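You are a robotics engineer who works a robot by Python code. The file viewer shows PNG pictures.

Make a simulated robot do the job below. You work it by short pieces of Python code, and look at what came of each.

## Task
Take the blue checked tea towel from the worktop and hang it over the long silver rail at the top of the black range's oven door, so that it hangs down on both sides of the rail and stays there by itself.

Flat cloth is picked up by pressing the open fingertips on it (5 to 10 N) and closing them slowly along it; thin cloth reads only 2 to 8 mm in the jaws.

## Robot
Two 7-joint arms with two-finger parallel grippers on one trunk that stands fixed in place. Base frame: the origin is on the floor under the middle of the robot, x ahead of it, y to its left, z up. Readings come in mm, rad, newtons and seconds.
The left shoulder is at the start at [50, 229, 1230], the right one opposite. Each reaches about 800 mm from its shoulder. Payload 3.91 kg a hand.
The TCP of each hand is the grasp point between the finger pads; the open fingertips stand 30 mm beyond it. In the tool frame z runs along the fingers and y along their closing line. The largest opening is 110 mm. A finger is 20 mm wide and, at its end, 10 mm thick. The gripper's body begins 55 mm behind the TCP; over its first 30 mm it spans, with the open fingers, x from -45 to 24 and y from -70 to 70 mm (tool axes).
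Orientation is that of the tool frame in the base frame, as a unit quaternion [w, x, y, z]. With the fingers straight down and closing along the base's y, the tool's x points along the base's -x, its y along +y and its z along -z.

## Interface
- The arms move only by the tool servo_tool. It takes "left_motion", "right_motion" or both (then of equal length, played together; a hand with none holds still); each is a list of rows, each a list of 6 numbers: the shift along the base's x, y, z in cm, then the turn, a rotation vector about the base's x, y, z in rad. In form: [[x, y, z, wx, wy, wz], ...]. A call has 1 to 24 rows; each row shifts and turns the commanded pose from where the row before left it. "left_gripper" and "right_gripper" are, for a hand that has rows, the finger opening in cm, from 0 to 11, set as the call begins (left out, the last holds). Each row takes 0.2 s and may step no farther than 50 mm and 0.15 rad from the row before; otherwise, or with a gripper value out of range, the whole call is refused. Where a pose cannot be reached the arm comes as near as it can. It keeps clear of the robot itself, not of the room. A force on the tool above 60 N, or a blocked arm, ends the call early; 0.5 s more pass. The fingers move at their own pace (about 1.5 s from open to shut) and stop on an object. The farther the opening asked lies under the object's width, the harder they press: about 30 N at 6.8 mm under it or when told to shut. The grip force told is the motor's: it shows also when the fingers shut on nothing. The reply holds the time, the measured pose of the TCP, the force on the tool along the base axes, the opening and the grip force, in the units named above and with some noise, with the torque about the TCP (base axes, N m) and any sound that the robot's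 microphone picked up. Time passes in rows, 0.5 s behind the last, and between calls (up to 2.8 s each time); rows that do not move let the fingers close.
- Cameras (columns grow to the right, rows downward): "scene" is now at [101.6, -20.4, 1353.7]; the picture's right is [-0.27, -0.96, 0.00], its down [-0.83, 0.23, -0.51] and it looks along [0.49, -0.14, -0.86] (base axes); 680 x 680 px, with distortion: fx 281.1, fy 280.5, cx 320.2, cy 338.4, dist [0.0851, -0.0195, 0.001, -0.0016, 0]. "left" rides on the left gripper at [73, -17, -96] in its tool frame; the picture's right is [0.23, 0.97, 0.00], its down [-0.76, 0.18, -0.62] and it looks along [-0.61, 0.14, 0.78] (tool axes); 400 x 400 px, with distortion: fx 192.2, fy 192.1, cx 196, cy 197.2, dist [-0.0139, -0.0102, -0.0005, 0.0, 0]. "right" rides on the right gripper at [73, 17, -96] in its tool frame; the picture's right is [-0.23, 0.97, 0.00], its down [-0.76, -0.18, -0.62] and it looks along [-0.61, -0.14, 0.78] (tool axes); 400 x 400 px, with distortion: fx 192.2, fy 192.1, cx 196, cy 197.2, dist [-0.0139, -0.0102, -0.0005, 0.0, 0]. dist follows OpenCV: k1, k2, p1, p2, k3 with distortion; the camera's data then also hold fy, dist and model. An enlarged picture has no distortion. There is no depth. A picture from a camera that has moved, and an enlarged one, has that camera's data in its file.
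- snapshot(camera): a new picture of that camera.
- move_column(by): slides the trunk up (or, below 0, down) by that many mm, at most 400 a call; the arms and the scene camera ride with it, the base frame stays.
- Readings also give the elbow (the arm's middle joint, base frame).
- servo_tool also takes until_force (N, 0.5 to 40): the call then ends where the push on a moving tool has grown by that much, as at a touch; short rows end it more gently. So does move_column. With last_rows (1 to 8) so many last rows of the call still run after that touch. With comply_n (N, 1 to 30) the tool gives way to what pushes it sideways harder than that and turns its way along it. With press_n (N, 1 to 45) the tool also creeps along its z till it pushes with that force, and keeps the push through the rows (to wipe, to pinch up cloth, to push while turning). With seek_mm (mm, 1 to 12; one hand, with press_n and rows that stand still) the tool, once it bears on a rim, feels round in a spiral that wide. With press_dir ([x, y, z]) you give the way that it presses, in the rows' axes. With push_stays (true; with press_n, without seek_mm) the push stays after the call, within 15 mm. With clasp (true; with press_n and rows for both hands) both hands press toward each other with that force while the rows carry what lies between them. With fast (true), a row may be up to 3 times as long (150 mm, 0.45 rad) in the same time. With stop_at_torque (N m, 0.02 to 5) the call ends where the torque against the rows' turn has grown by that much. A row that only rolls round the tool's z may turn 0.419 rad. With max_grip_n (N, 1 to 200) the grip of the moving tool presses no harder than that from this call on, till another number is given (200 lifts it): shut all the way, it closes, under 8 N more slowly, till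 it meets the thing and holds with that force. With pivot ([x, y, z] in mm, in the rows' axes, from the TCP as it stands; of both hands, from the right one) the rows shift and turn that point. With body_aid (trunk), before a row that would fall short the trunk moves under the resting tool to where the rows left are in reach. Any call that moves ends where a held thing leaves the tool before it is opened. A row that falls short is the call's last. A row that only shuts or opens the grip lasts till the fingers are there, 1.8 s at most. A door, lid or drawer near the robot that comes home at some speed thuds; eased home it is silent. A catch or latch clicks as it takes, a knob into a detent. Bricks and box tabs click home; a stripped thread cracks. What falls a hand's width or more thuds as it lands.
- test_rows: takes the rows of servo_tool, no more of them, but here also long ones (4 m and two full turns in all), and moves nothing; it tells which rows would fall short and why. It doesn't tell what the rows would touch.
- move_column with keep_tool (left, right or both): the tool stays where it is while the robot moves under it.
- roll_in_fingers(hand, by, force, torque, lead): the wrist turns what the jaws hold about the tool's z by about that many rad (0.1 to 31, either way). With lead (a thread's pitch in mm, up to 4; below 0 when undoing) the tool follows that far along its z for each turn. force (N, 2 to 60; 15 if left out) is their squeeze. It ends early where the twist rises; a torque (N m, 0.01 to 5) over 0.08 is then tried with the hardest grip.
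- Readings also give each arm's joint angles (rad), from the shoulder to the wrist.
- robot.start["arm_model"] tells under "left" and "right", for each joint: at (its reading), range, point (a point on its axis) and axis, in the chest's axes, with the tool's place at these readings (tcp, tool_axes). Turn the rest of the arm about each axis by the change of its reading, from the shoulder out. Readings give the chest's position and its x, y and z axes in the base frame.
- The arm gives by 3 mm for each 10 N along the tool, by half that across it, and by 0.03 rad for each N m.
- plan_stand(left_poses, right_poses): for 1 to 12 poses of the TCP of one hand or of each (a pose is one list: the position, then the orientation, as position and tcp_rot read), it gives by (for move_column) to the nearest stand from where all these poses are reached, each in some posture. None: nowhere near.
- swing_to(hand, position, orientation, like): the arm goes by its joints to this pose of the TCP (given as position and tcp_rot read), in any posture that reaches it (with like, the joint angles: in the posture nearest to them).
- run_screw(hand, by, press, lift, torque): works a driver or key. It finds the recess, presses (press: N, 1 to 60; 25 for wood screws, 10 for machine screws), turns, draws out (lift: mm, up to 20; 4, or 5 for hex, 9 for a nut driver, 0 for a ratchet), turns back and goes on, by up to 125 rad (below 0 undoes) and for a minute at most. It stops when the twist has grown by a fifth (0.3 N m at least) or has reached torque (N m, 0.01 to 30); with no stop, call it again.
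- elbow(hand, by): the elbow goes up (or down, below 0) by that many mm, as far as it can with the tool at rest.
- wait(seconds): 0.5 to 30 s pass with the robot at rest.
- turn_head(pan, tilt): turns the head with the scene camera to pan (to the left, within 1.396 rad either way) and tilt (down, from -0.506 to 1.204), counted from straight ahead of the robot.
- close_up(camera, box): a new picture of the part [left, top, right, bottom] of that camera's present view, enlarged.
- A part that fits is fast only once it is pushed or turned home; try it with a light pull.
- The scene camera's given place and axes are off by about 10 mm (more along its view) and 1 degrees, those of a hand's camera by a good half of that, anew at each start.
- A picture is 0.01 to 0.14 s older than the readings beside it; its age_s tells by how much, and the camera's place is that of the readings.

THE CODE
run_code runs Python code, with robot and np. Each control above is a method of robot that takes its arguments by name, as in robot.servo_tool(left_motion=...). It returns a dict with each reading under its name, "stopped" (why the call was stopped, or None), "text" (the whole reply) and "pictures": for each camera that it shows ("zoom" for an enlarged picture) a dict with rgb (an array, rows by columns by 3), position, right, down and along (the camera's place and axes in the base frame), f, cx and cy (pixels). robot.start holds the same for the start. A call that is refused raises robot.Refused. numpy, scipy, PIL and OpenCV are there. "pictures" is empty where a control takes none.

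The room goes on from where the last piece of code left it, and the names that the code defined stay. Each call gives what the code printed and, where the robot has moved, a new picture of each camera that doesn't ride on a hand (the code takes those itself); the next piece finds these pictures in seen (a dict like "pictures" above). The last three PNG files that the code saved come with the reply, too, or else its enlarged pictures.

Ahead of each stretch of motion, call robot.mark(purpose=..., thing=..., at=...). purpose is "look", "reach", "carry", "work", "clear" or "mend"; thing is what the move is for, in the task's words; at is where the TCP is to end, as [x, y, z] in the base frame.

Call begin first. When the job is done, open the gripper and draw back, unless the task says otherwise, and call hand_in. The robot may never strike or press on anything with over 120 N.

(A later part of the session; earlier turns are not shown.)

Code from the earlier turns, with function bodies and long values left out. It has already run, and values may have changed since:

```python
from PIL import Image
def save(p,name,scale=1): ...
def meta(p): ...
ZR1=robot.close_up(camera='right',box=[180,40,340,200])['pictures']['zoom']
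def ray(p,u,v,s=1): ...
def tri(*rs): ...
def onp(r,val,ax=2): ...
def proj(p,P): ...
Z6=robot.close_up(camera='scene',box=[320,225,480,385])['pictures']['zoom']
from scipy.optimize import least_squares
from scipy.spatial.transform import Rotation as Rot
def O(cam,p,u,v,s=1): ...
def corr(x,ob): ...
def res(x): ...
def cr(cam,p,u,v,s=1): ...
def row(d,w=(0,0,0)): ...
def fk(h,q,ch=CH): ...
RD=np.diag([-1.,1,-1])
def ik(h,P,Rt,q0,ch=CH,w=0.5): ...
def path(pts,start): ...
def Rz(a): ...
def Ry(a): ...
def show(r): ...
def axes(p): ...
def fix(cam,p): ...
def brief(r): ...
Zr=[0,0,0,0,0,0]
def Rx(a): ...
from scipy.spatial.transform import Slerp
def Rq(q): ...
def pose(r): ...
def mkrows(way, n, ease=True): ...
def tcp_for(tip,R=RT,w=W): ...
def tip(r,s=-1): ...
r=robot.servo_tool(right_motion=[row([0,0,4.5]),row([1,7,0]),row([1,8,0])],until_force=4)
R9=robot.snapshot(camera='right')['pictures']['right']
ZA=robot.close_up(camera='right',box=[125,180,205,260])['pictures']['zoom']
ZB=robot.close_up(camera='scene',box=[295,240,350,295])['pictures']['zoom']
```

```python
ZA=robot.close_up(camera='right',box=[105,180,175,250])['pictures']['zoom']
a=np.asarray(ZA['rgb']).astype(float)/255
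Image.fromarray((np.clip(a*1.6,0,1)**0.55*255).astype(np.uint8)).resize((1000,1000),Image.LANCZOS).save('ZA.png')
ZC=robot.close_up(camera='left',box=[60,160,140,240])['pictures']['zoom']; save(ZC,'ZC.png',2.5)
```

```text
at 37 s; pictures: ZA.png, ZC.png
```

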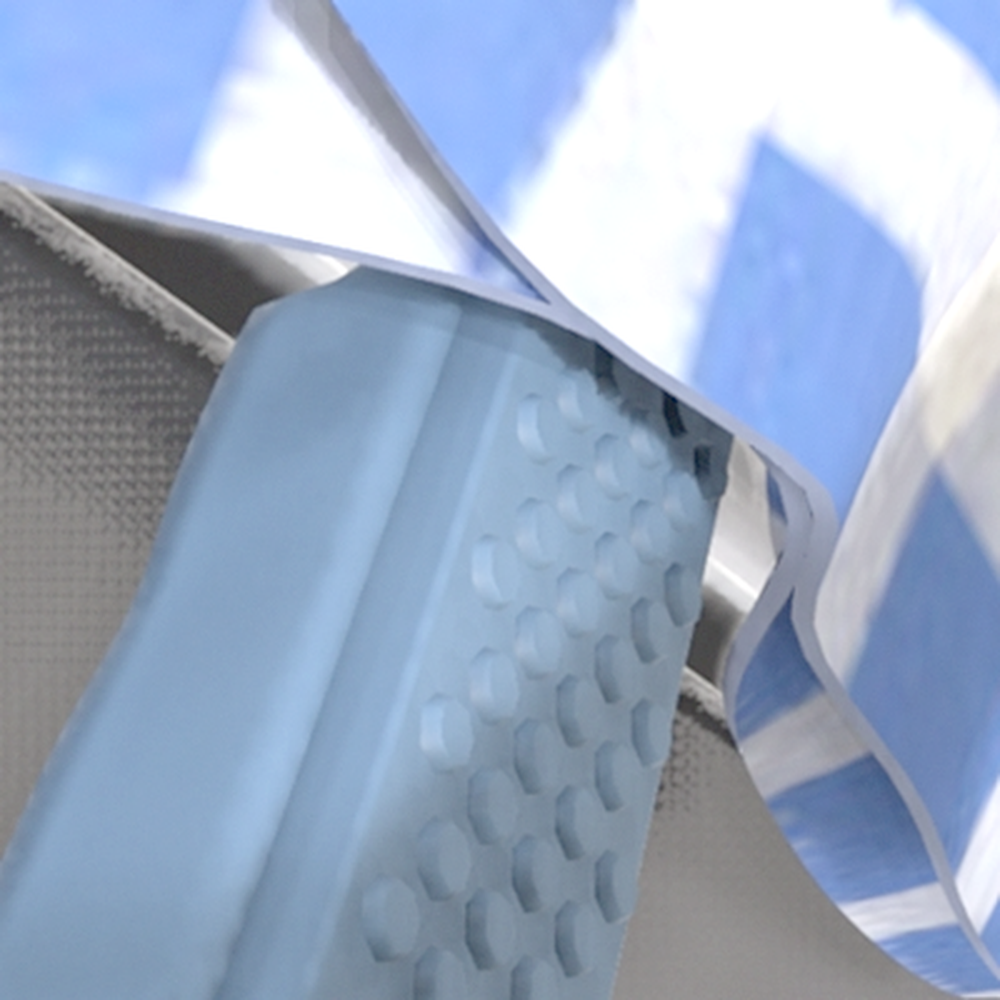

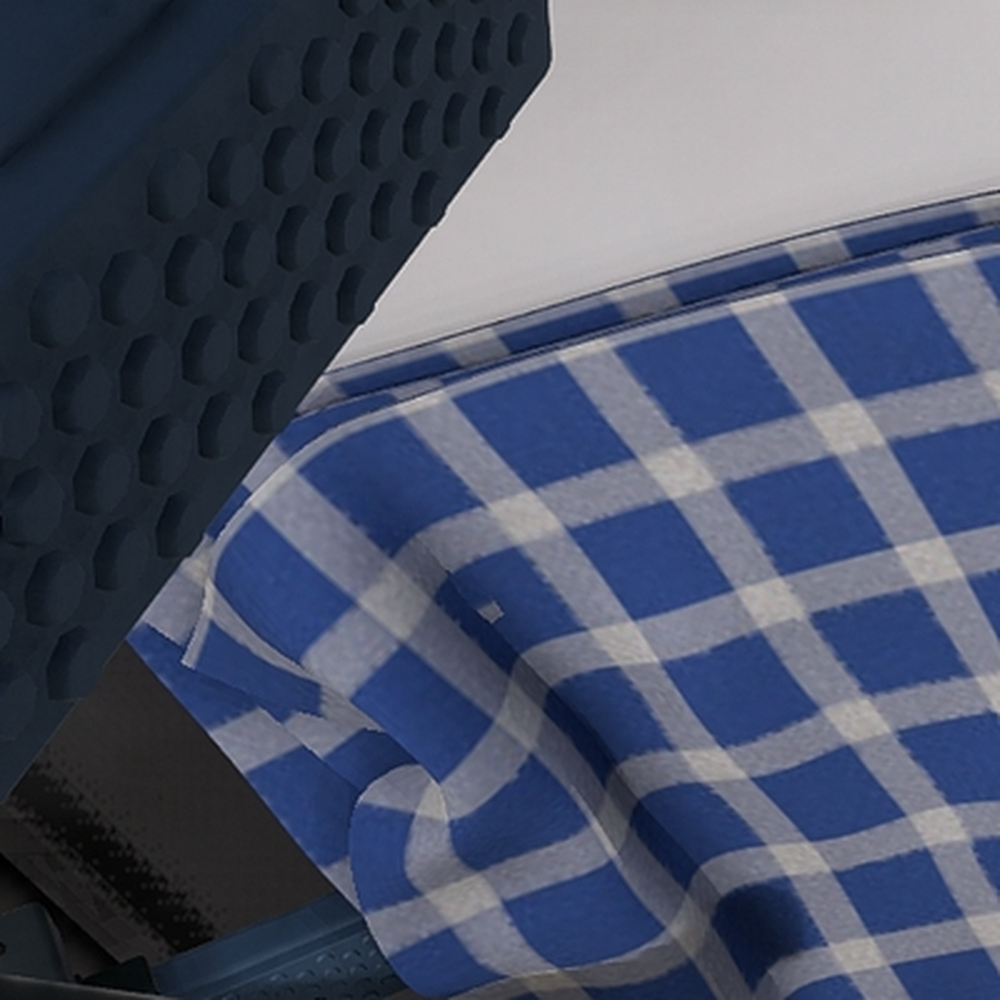

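```python
r=robot.servo_tool(right_motion=[row([0,-1,-3.5]),row([0,-1,-4]),row([0,-1,-4]),Zr,Zr],right_gripper=0); brief(r); print(tip(r))
ZA=robot.close_up(camera='right',box=[100,90,280,270])['pictures']['zoom']; save(ZA,'ZA.png',2.5)
ZB=robot.close_up(camera='scene',box=[265,200,355,290])['pictures']['zoom']; save(ZB,'ZB.png',1.5)
```

```text
38.0 None pos [614.0, -155.6, 960.6] rot [0.071, 0.144, 0.889, 0.428] F [-1.1, 0.1, 0.1] T [0.05, -0.01, -0.01] w 4.4 g 29.9
[ 621.1 -134.7  940.2]
at 38 s; pictures: scene, ZA.png, ZB.png
```

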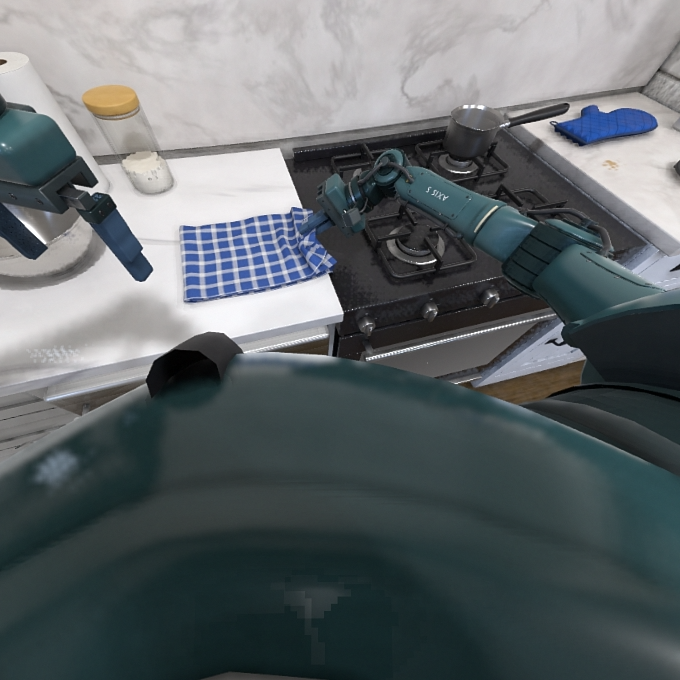

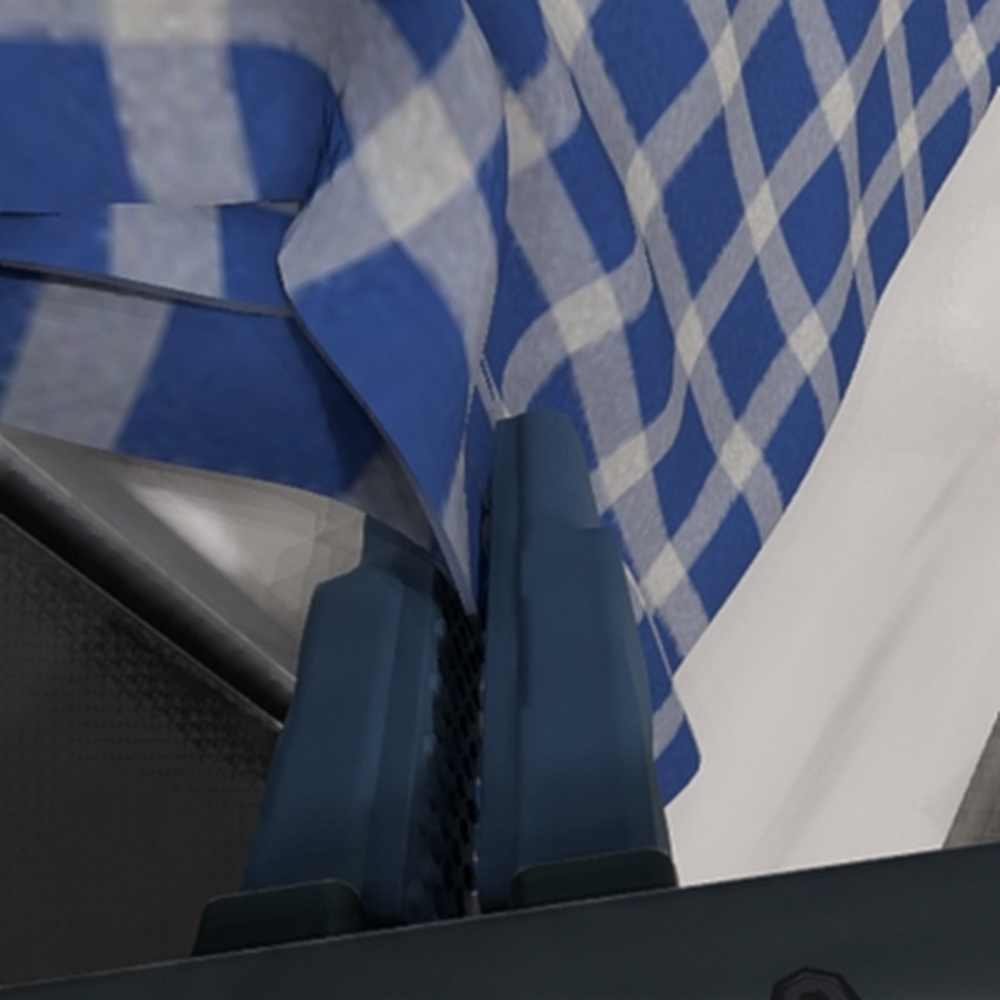

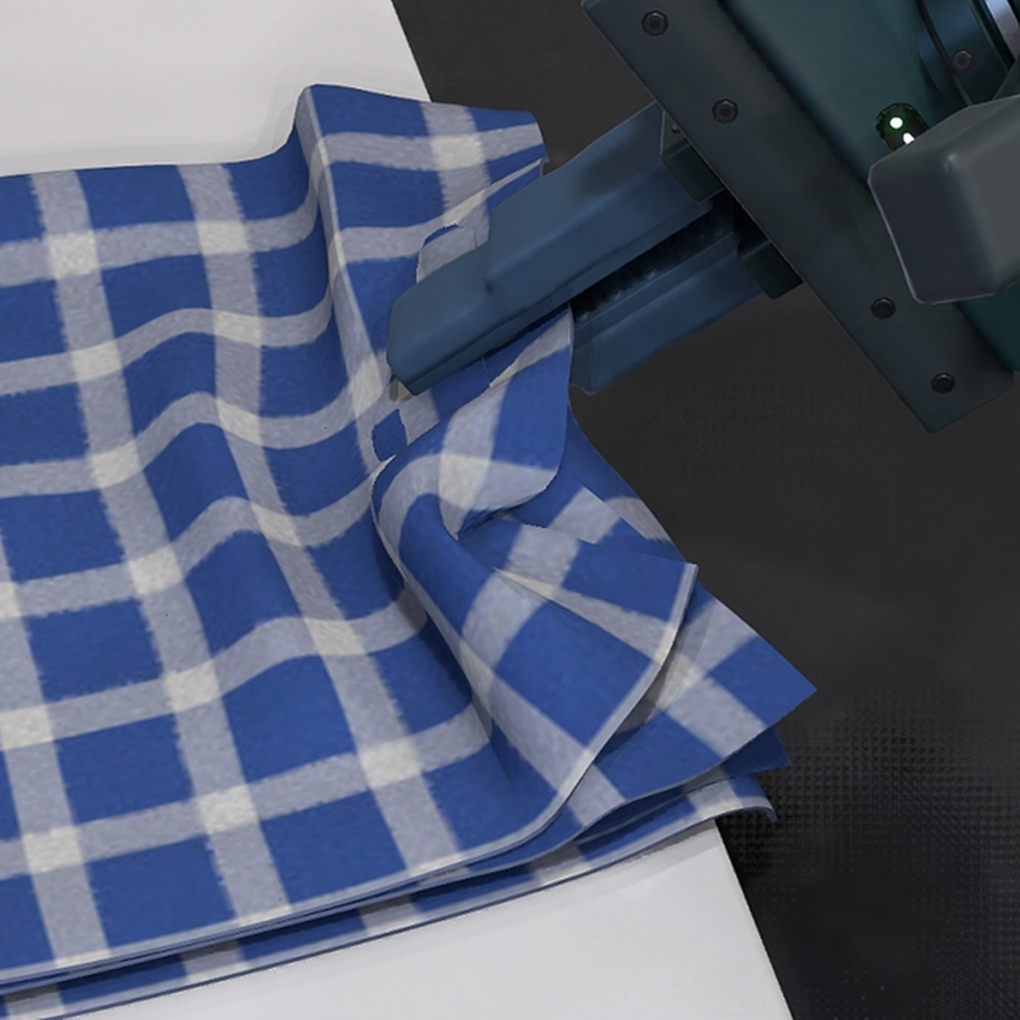

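```python
P,Rn=pose(r)
RH0=Rz(-.25)@Ry(-.25)@RD   # hand upright, leaned so the towel's length hangs plumb
print(RH0@[.25,0,.97])
Rm=Slerp([0,1],Rot.from_matrix([Rn,RH0]))
way=[(P,Rn),(P+[-3,6,35],Rm(.12).as_matrix()),(np.array([590,-115,1085.]),Rm(.75).as_matrix())]
rows=mkrows(way,8); print(robot.test_rows(right_motion=rows)['text'])
robot.mark(purpose='carry',thing='blue checked tea towel',at=[590,-115,1085])
r=robot.servo_tool(right_motion=rows); brief(r); print(r['right_joint angles'])
CP,CR=way[-1]
R9=robot.snapshot(camera='right')['pictures']['right']; save(R9,'R9.png',2.5)
ZB=robot.close_up(camera='scene',box=[170,150,350,330])['pictures']['zoom']; save(ZB,'ZB.png',1.5)
```

```text
[-2.17643401e-03  5.55734842e-04 -1.00169604e+00]
every row is in reach
40.3 None pos [588.6, -115.5, 1082.0] rot [0.115, 0.135, 0.979, 0.102] F [0.2, 0.2, -1.0] T [0.0, -0.01, 0.0] w 4.4 g 30.2
[1.511, 0.492, -1.375, 1.361, -1.74, 1.428, -2.012]
at 41 s; pictures: scene, R9.png, ZB.png
```

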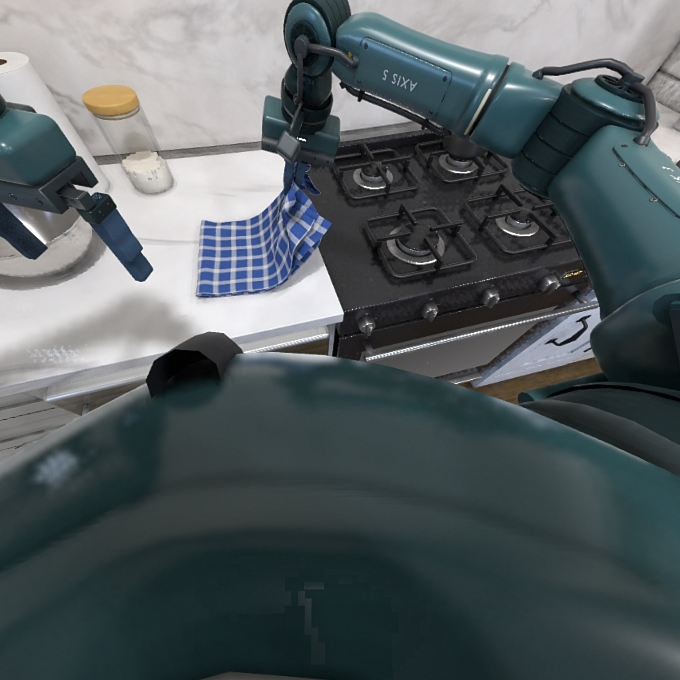

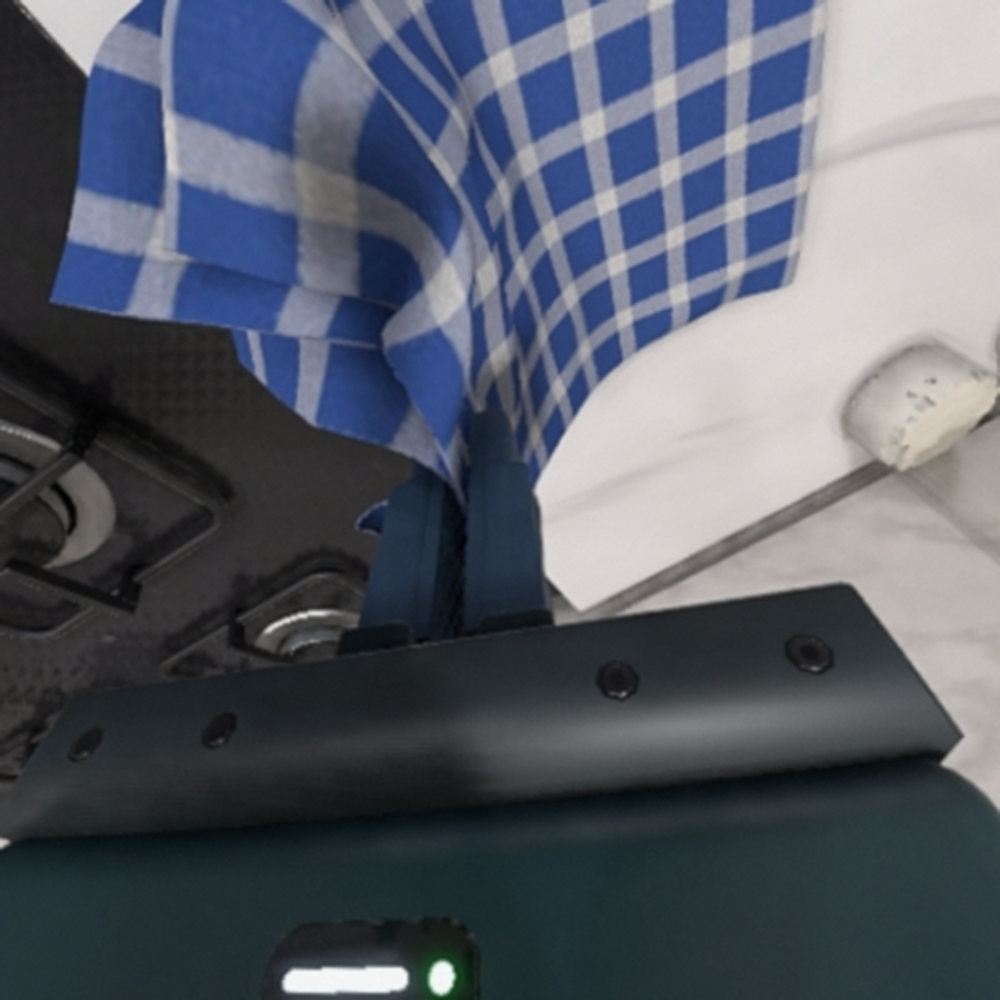

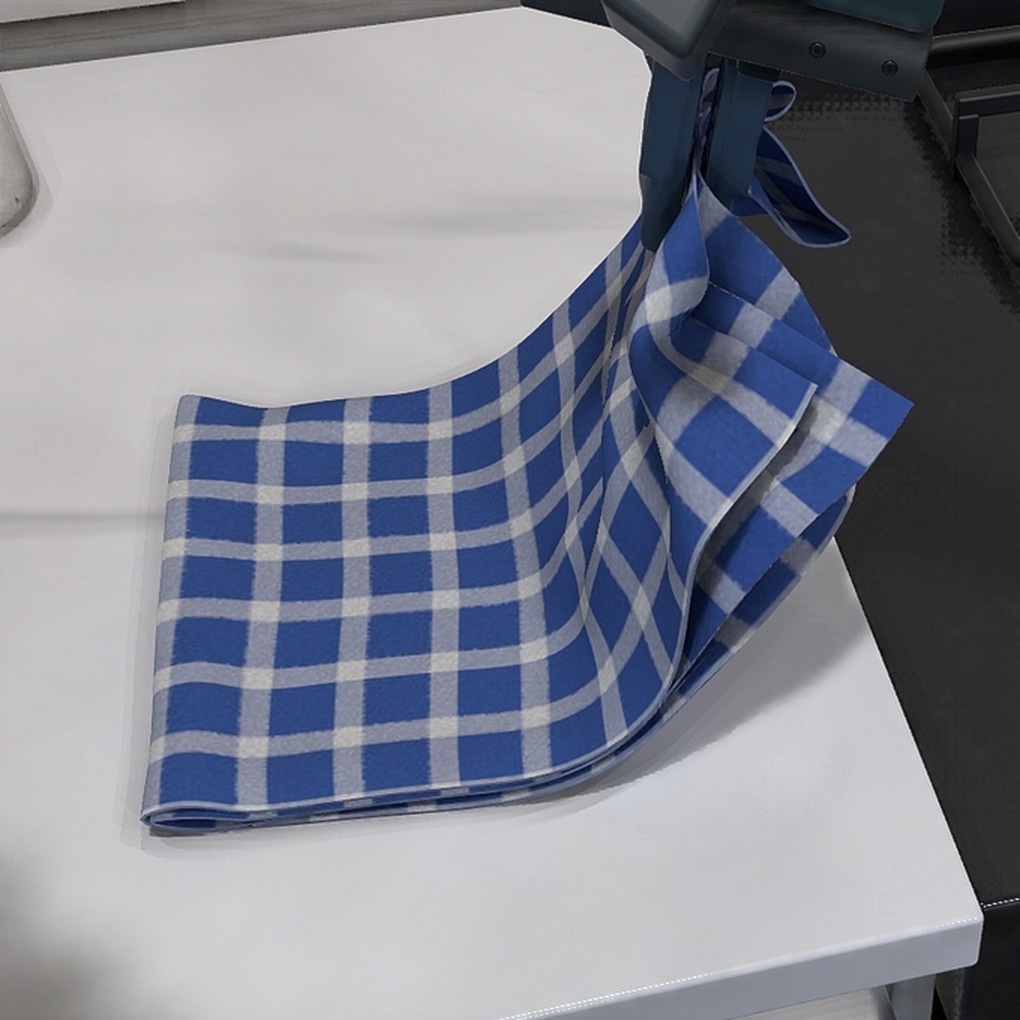

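```python
def RH(yaw=-np.pi/2,lean=-.25,pitch=0): return Ry(pitch)@Rz(yaw)@Ry(lean)@RD
way=[(CP,CR),(np.array([560,-90,1185.]),RH(-.3)),(np.array([505,-100,1262.]),RH(-.5)),(np.array([400,-215,1250.]),RH(-1.05)),(np.array([335,-350,1185.]),RH(-1.45)),(np.array([320,-430,1135.]),RH())]
rows=mkrows(way,22); print(robot.test_rows(right_motion=rows)['text'])
print(np.round(np.linalg.norm(np.array(rows)[:,:3],axis=1),1))
```

```text
every row is in reach
[1.8 3.2 3.  2.9 3.5 3.6 2.5 2.  2.4 2.7 2.9 3.  2.8 2.8 3.  3.2 3.2 3.2
 3.  3.  3.1 1.7]
at 41 s; pictures: scene
```

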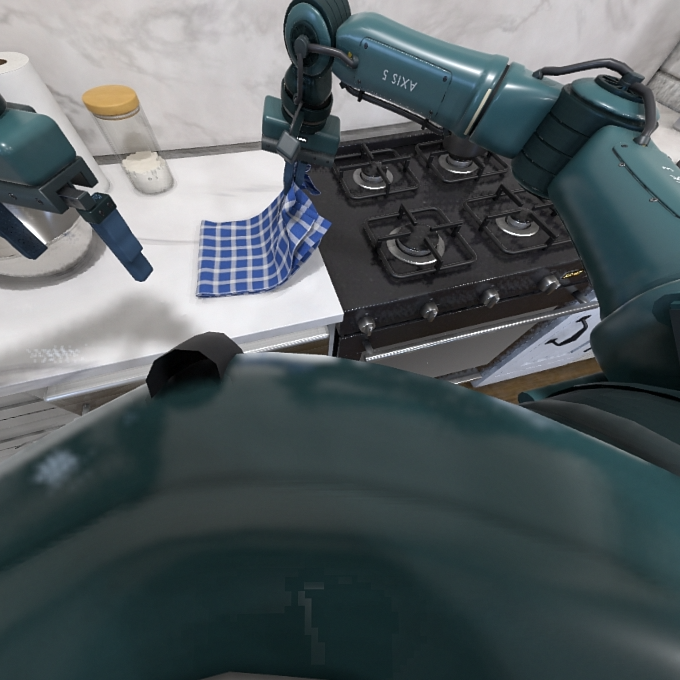

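```python
robot.mark(purpose='carry',thing='blue checked tea towel to the oven rail',at=[320,-430,1135])
r=robot.servo_tool(right_motion=rows); brief(r); print(r['right_joint angles'],r['right_elbow'])
CP,CR=way[-1]
R9=robot.snapshot(camera='right')['pictures']['right']; save(R9,'R9.png',2.5)
ZB=robot.close_up(camera='scene',box=[340,150,620,430])['pictures']['zoom']; save(ZB,'ZB.png',1.5)
L9=robot.snapshot(camera='left')['pictures']['left']; save(L9,'L9.png',2)
```

```text
45.5 None pos [319.2, -431.4, 1131.1] rot [0.089, 0.702, 0.701, -0.09] F [-0.9, 0.1, -0.6] T [0.01, 0.0, 0.07] w 4.3 g 30.2
[2.307, 1.557, -2.016, 2.166, -1.616, 1.948, -1.011] [71.1, -536.9, 1243.6]
at 47 s; pictures: scene, R9.png, ZB.png, L9.png
```

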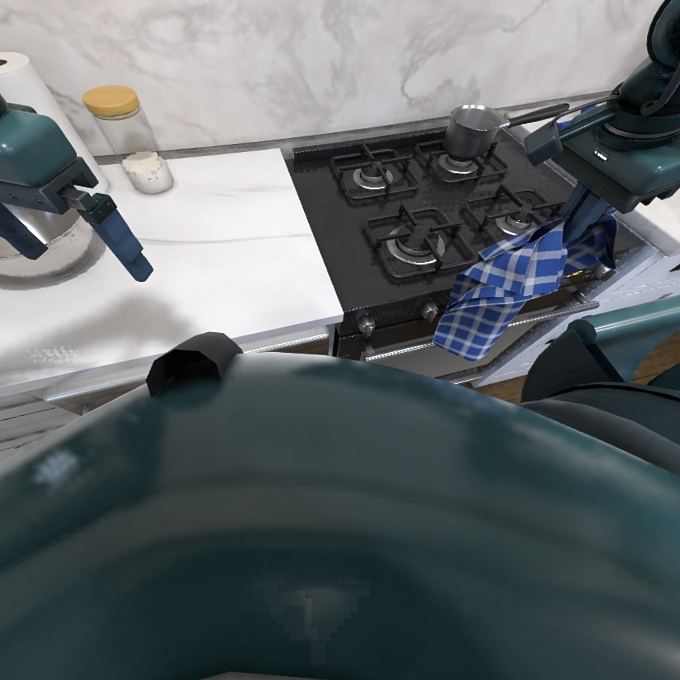

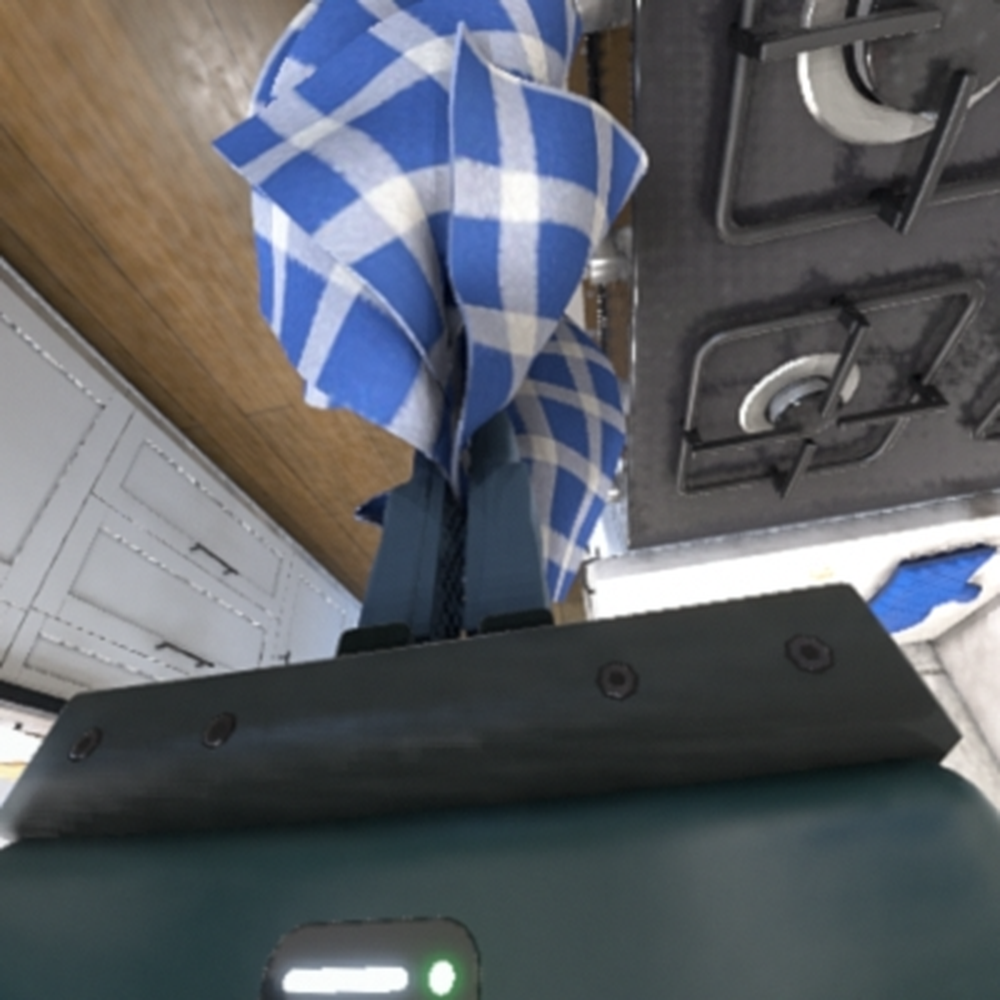

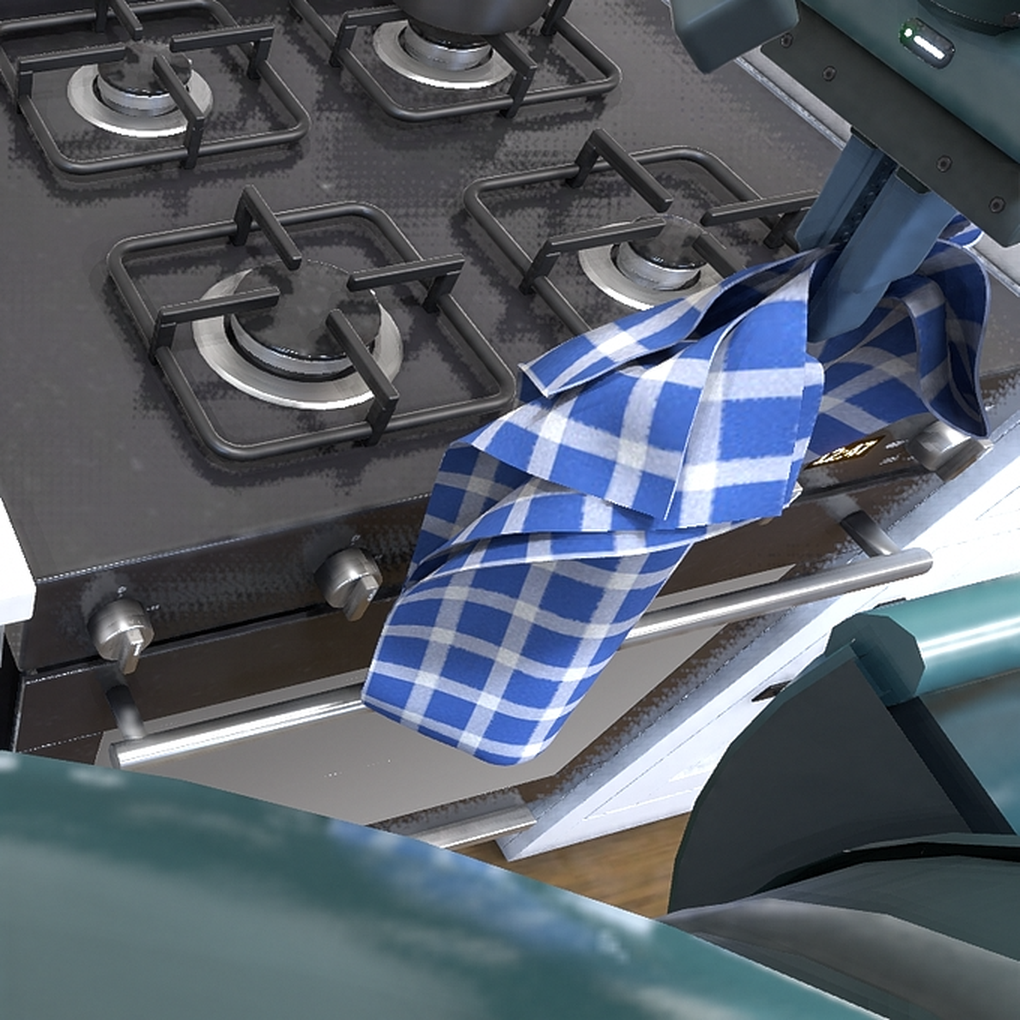

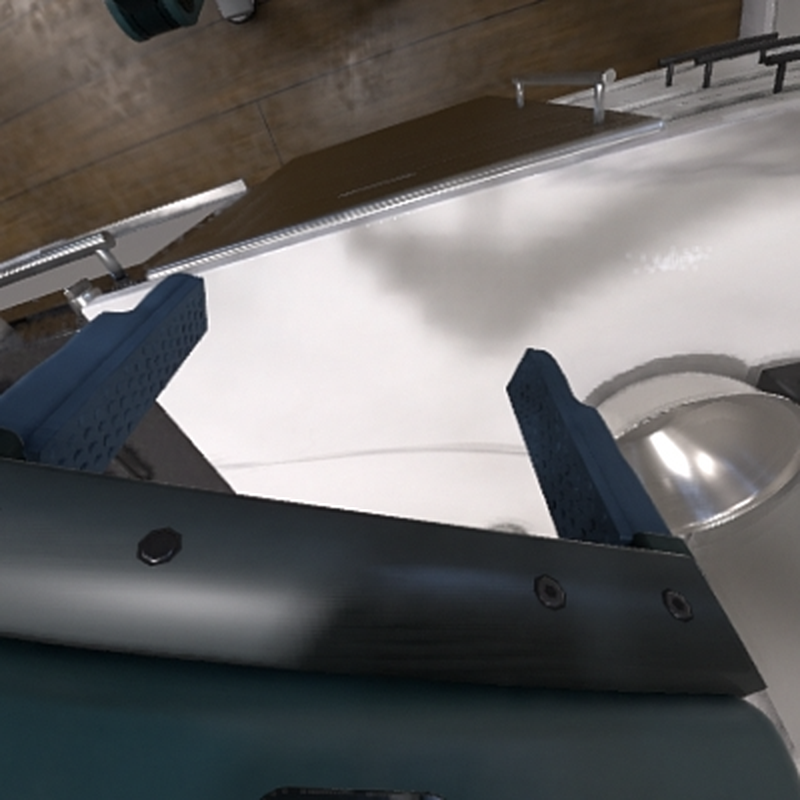

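```python
ZB=robot.close_up(camera='scene',box=[415,255,535,375])['pictures']['zoom']; save(ZB,'ZB.png',1.5)
ZC=robot.close_up(camera='left',box=[0,90,100,190])['pictures']['zoom']; save(ZC,'ZC.png',2.5)
ZA=robot.close_up(camera='right',box=[70,0,310,240])['pictures']['zoom']; save(ZA,'ZA.png',2.5)
print(r['chest position'],meta(ZB))
```

```text
[-0.8, -0.9, 1232.6] {'position': [101.7, -20.5, 1356.8], 'right': [-0.2716, -0.9624, 0.0], 'down': [-0.8273, 0.2335, -0.511], 'along': [0.4918, -0.1388, -0.8596], 'f': 1609.9, 'cx': -520.9, 'cy': 472.2, 'age_s': 0.08}
at 48 s; pictures: ZB.png, ZC.png, ZA.png
```

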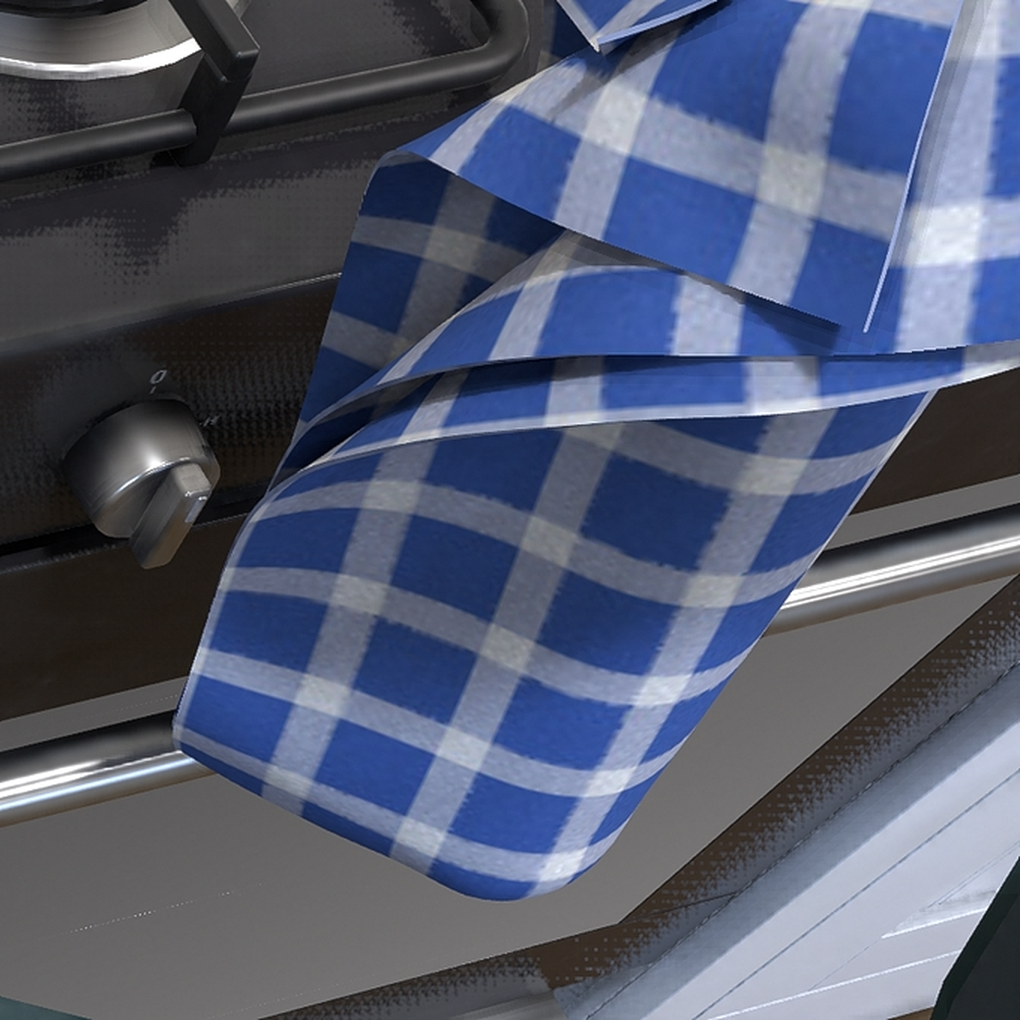

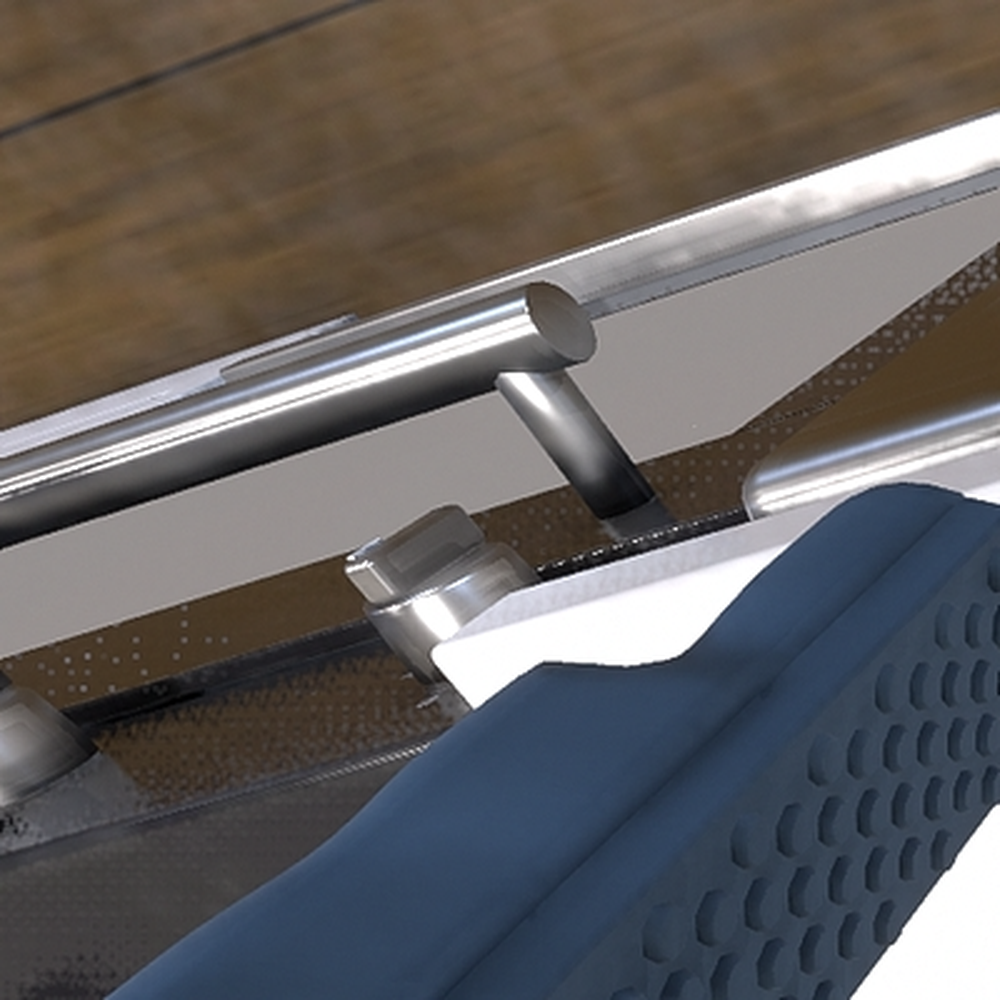

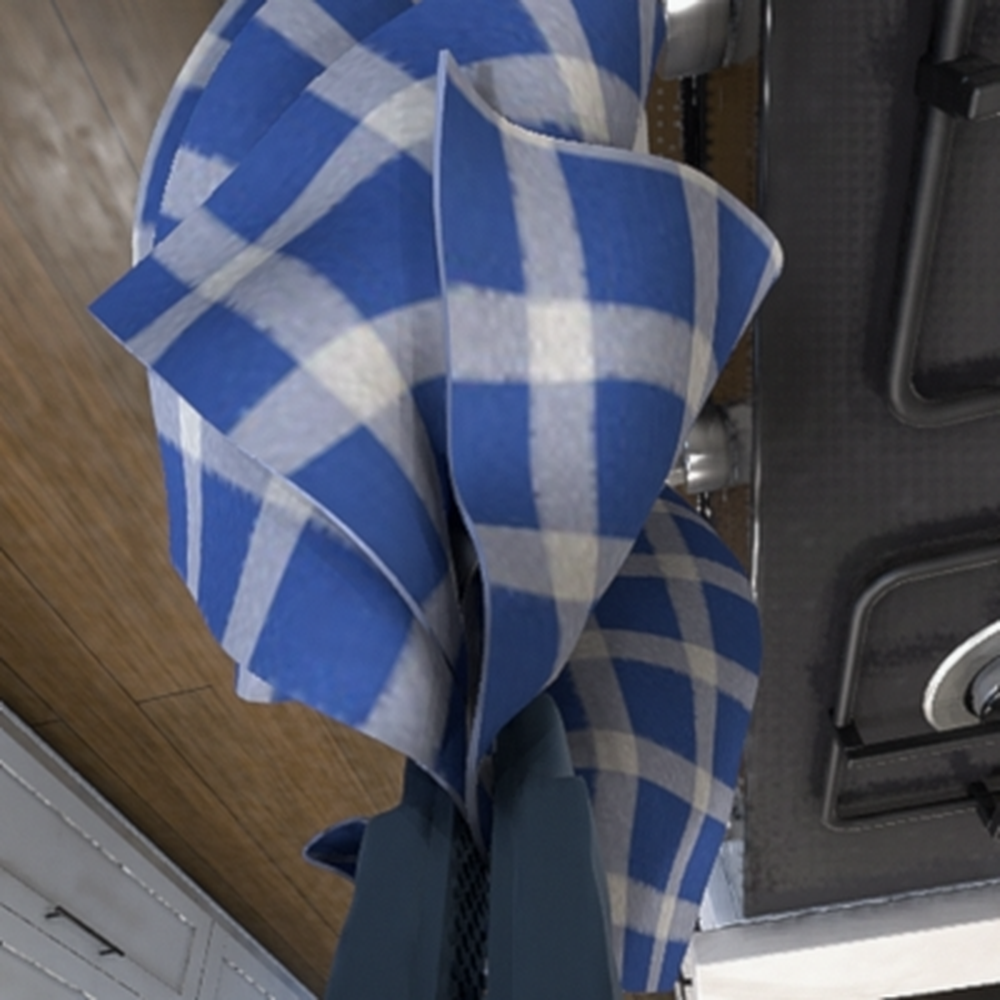

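```python
fb=fix('S',ZB)
grid={(0,0):(288,788),(0,1):(420,838),(0,2):(562,866),(1,0):(323,697),(1,1):(462,750),(1,2):(615,783),(2,0):(358,593),(2,1):(503,650),(2,2):(662,692),(3,0):(392,497),(3,1):(547,543),(3,2):(712,590),(4,1):(592,435),(4,2):(772,478)}
ks=list(grid); rs=[ray(fb,*grid[k],1.5) for k in ks]
def pts3(d): return {k:o+v*t for k,(o,v),t in zip(ks,rs,d)}
def f_(d):
    p=pts3(d); e=[]
    for (i,j) in ks:
        if (i+1,j) in p:
            v=p[(i+1,j)]-p[(i,j)]; e+=[np.linalg.norm(v)-34.3, v[0]*.15, v[1]*.15]
        if (i,j+1) in p: v=p[(i,j+1)]-p[(i,j)]; e+=[np.linalg.norm(v)-34.3, v[2]*.1]
    return e
s=least_squares(f_,np.array([(805+33*k[0]-o[2])/v[2] for k,(o,v) in zip(ks,rs)])); p=pts3(s.x); print(s.cost)
for k in ks: print(k,np.round(p[k]))
for z in (780,795,810): print(z,[onp(ray(fb,u,v,1.5),z).tolist() for u,v in [(175,740),(400,865),(505,900),(600,855)]])
```

```text
7.1856345056805635
(0, 0) [ 295. -359.  859.]
(0, 1) [ 276. -387.  854.]
(0, 2) [ 260. -417.  853.]
(1, 0) [ 302. -357.  892.]
(1, 1) [ 282. -385.  888.]
(1, 2) [ 265. -415.  888.]
(2, 0) [ 310. -355.  926.]
(2, 1) [ 290. -382.  921.]
(2, 2) [ 271. -411.  921.]
(3, 0) [ 314. -349.  959.]
(3, 1) [ 297. -379.  955.]
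(3, 2) [ 277. -406.  954.]
(4, 1) [ 302. -374.  988.]
(4, 2) [ 283. -403.  988.]
780 [[348.3, -386.7, 780.0], [295.6, -428.9, 780.0], [278.3, -451.6, 780.0], [283.7, -484.8, 780.0]]
795 [[341.9, -377.5, 795.0], [290.5, -418.6, 795.0], [273.6, -440.7, 795.0], [278.9, -473.1, 795.0]]
810 [[335.5, -368.3, 810.0], [285.3, -408.4, 810.0], [268.9, -429.9, 810.0], [274.1, -461.4, 810.0]]
at 48 s; pictures: none, as the robot has not moved
```

```python
ZBprev,gridprev,CPprev=ZB,grid,pose(r)[0]
def go(P,R=None,n=4,via=(),**kw):
    global CP,CR,r
    R=CR if R is None else R
    way=[(CP,CR)]+[(np.array(v[0],float),v[1]) for v in via]+[(np.array(P,float),R)]
    r=robot.servo_tool(right_motion=mkrows(way,n),**kw); CP,CR=way[-1]; brief(r)
    if r['stopped']: CP,CR=pose(r)
    return r
robot.mark(purpose='carry',thing='blue checked tea towel over the gap behind the rail',at=[372,-381,1125])
go([372,-381,1125],n=6)
R9=robot.snapshot(camera='right')['pictures']['right']; save(R9,'R9.png',2)
ZB=robot.close_up(camera='scene',box=[385,220,535,370])['pictures']['zoom']; save(ZB,'ZB.png',1.5)
ZC=robot.close_up(camera='left',box=[0,90,100,190])['pictures']['zoom']; save(ZC,'ZC.png',2)
```

```text
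49.9 None pos [370.3, -381.3, 1123.7] rot [0.088, 0.702, 0.701, -0.091] F [0.6, 0.1, -0.3] T [0.0, 0.01, 0.05] w 4.3 g 29.8
at 51 s; pictures: scene, R9.png, ZB.png, ZC.png
```

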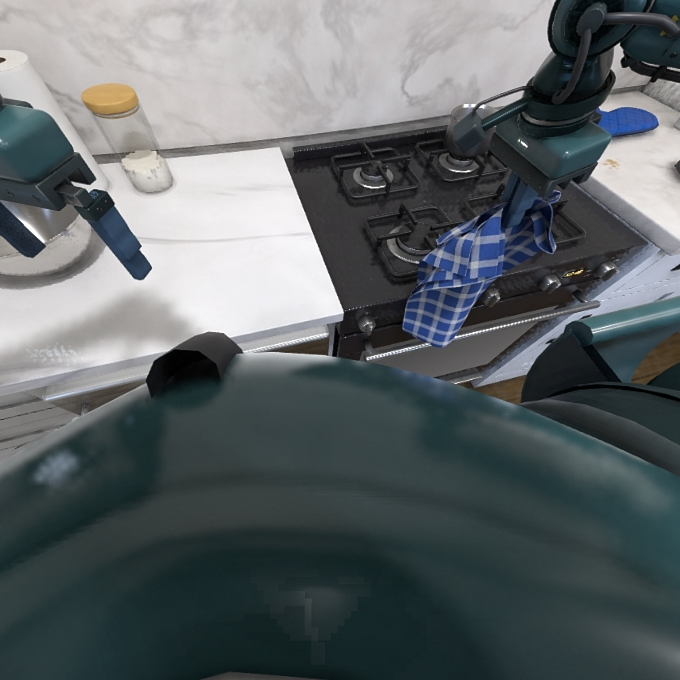

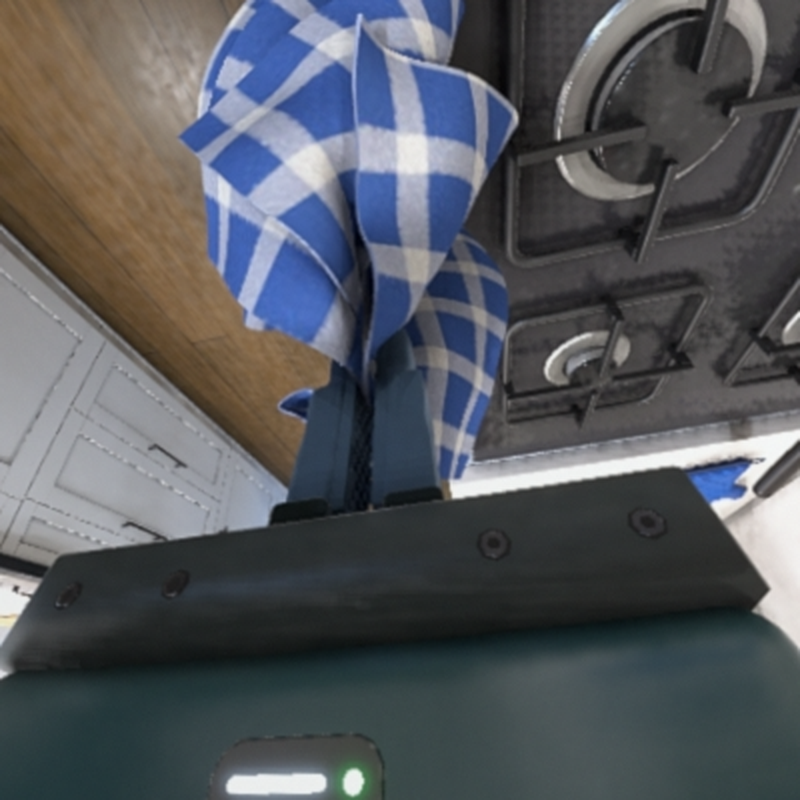

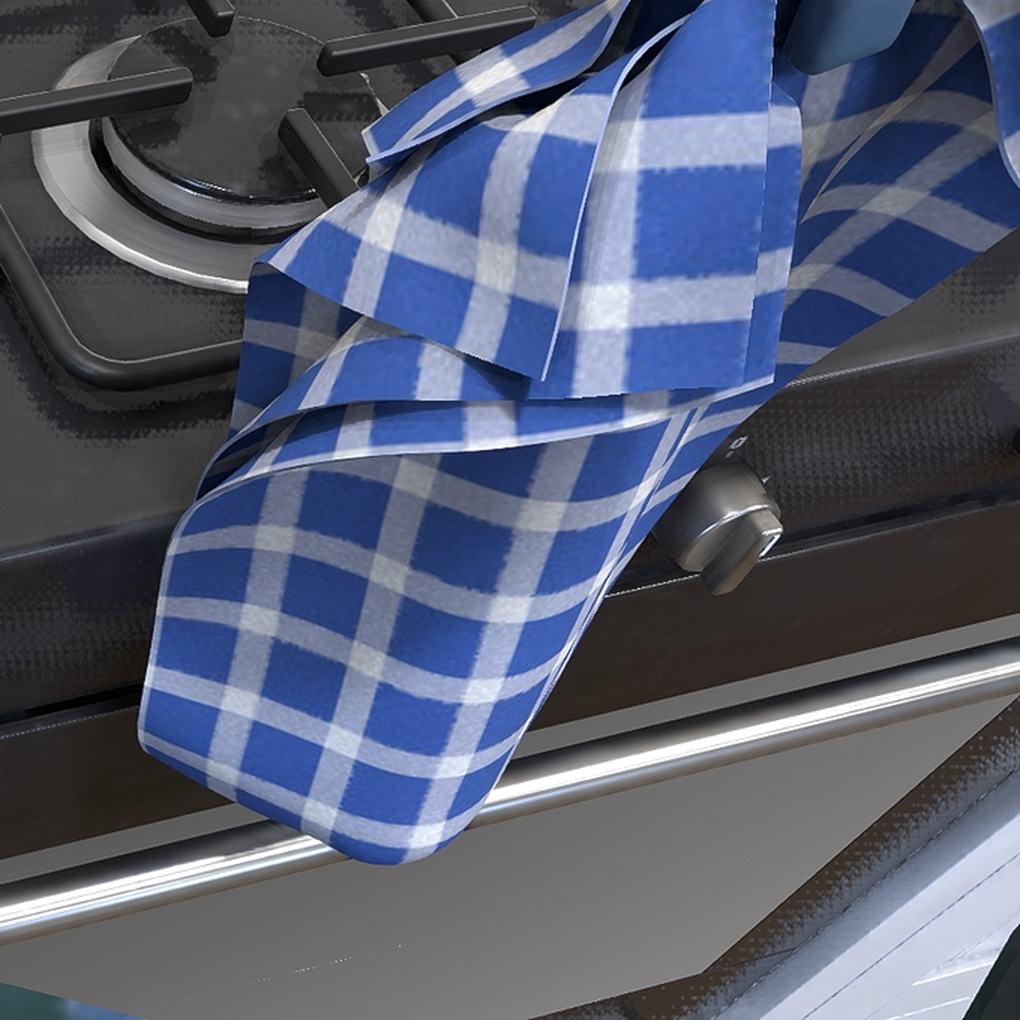

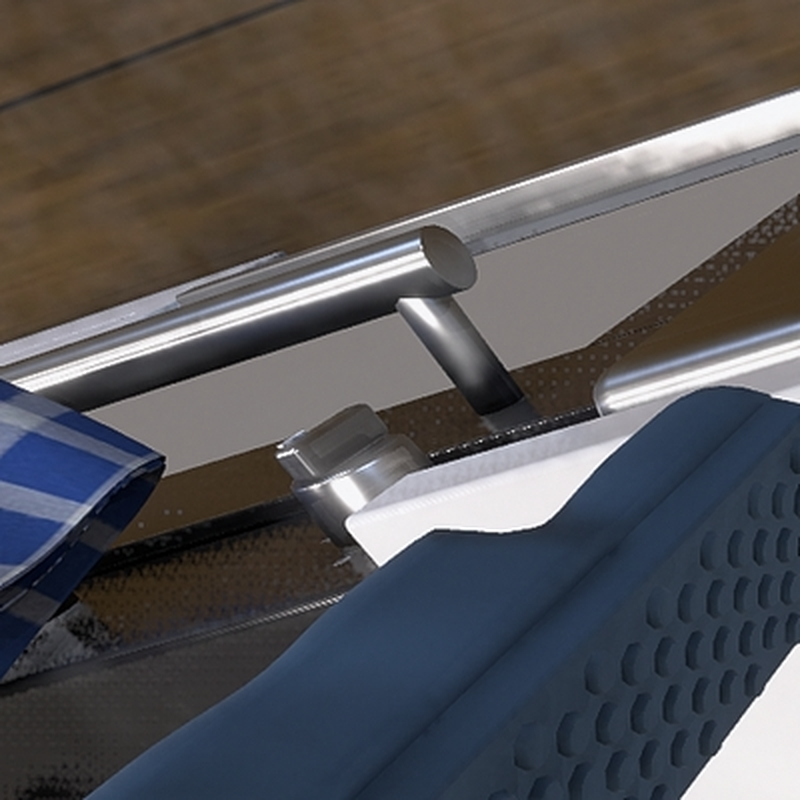

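```python
fb,fc=fix('S',ZB),fix('L',ZC)
print('corner',tri(ray(fb,141,748,1.5),ray(fc,166,460,2)))
print('chk00',tri(ray(fb,222,776,1.5),ray(fc,66,426,2)))
print('rail end',tri(ray(fc,448,260,2),cr('S',Z6,297,848,1.5),cr('R',ZR1,375,271,2)))
dP=pose(r)[0]-CPprev; fp=fix('S',ZBprev)
for k,uv in {(0,0):(222,776),(0,1):(320,818),(0,2):(428,838),(1,2):(452,765),(2,2):(483,690),(3,2):(513,608)}.items():
    o,d=ray(fp,*gridprev[k],1.5); print(k,tri((o+dP,d),ray(fb,*uv,1.5)))
```

```text
corner (array([ 388.3, -319.4,  800.7]), [1.8, 1.8])
chk00 (array([ 370. , -341.8,  800.8]), [1.5, 1.5])
rail end (array([ 364.3, -224.3,  744.9]), [1.3, 1.1, 0.2])
(0, 0) (array([ 357.6, -328. ,  822.7]), [0.4, 0.4])
(0, 1) (array([ 335.1, -353.6,  822. ]), [0.4, 0.4])
(0, 2) (array([ 317.7, -382.8,  824.7]), [0.2, 0.2])
(1, 2) (array([ 317.6, -368.3,  875.7]), [0.1, 0.1])
(2, 2) (array([ 327.6, -373. ,  899.7]), [0.4, 0.4])
(3, 2) (array([ 337.1, -374.9,  927.3]), [0.4, 0.4])
at 51 s; pictures: none, as the robot has not moved
```

```python
def look(box=[375,220,525,370]):
    global ZB,ZC,R9,fb,fc
    R9=robot.snapshot(camera='right')['pictures']['right']; save(R9,'R9.png',2)
    ZB=robot.close_up(camera='scene',box=box)['pictures']['zoom']; save(ZB,'ZB.png',1.5)
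    ZC=robot.close_up(camera='left',box=[0,100,80,180])['pictures']['zoom']; save(ZC,'ZC.png',2)
    fb,fc=fix('S',ZB),fix('L',ZC)
robot.mark(purpose='carry',thing='blue checked tea towel over the gap behind the rail',at=[455,-366,1098])
go([455,-366,1098],n=7); look()
```

```text
53.3 None pos [454.1, -365.6, 1094.7] rot [0.089, 0.702, 0.701, -0.09] F [-0.1, -0.8, -0.9] T [0.02, 0.02, 0.09] w 4.3 g 30.0
at 54 s; pictures: scene, R9.png, ZB.png, ZC.png
```

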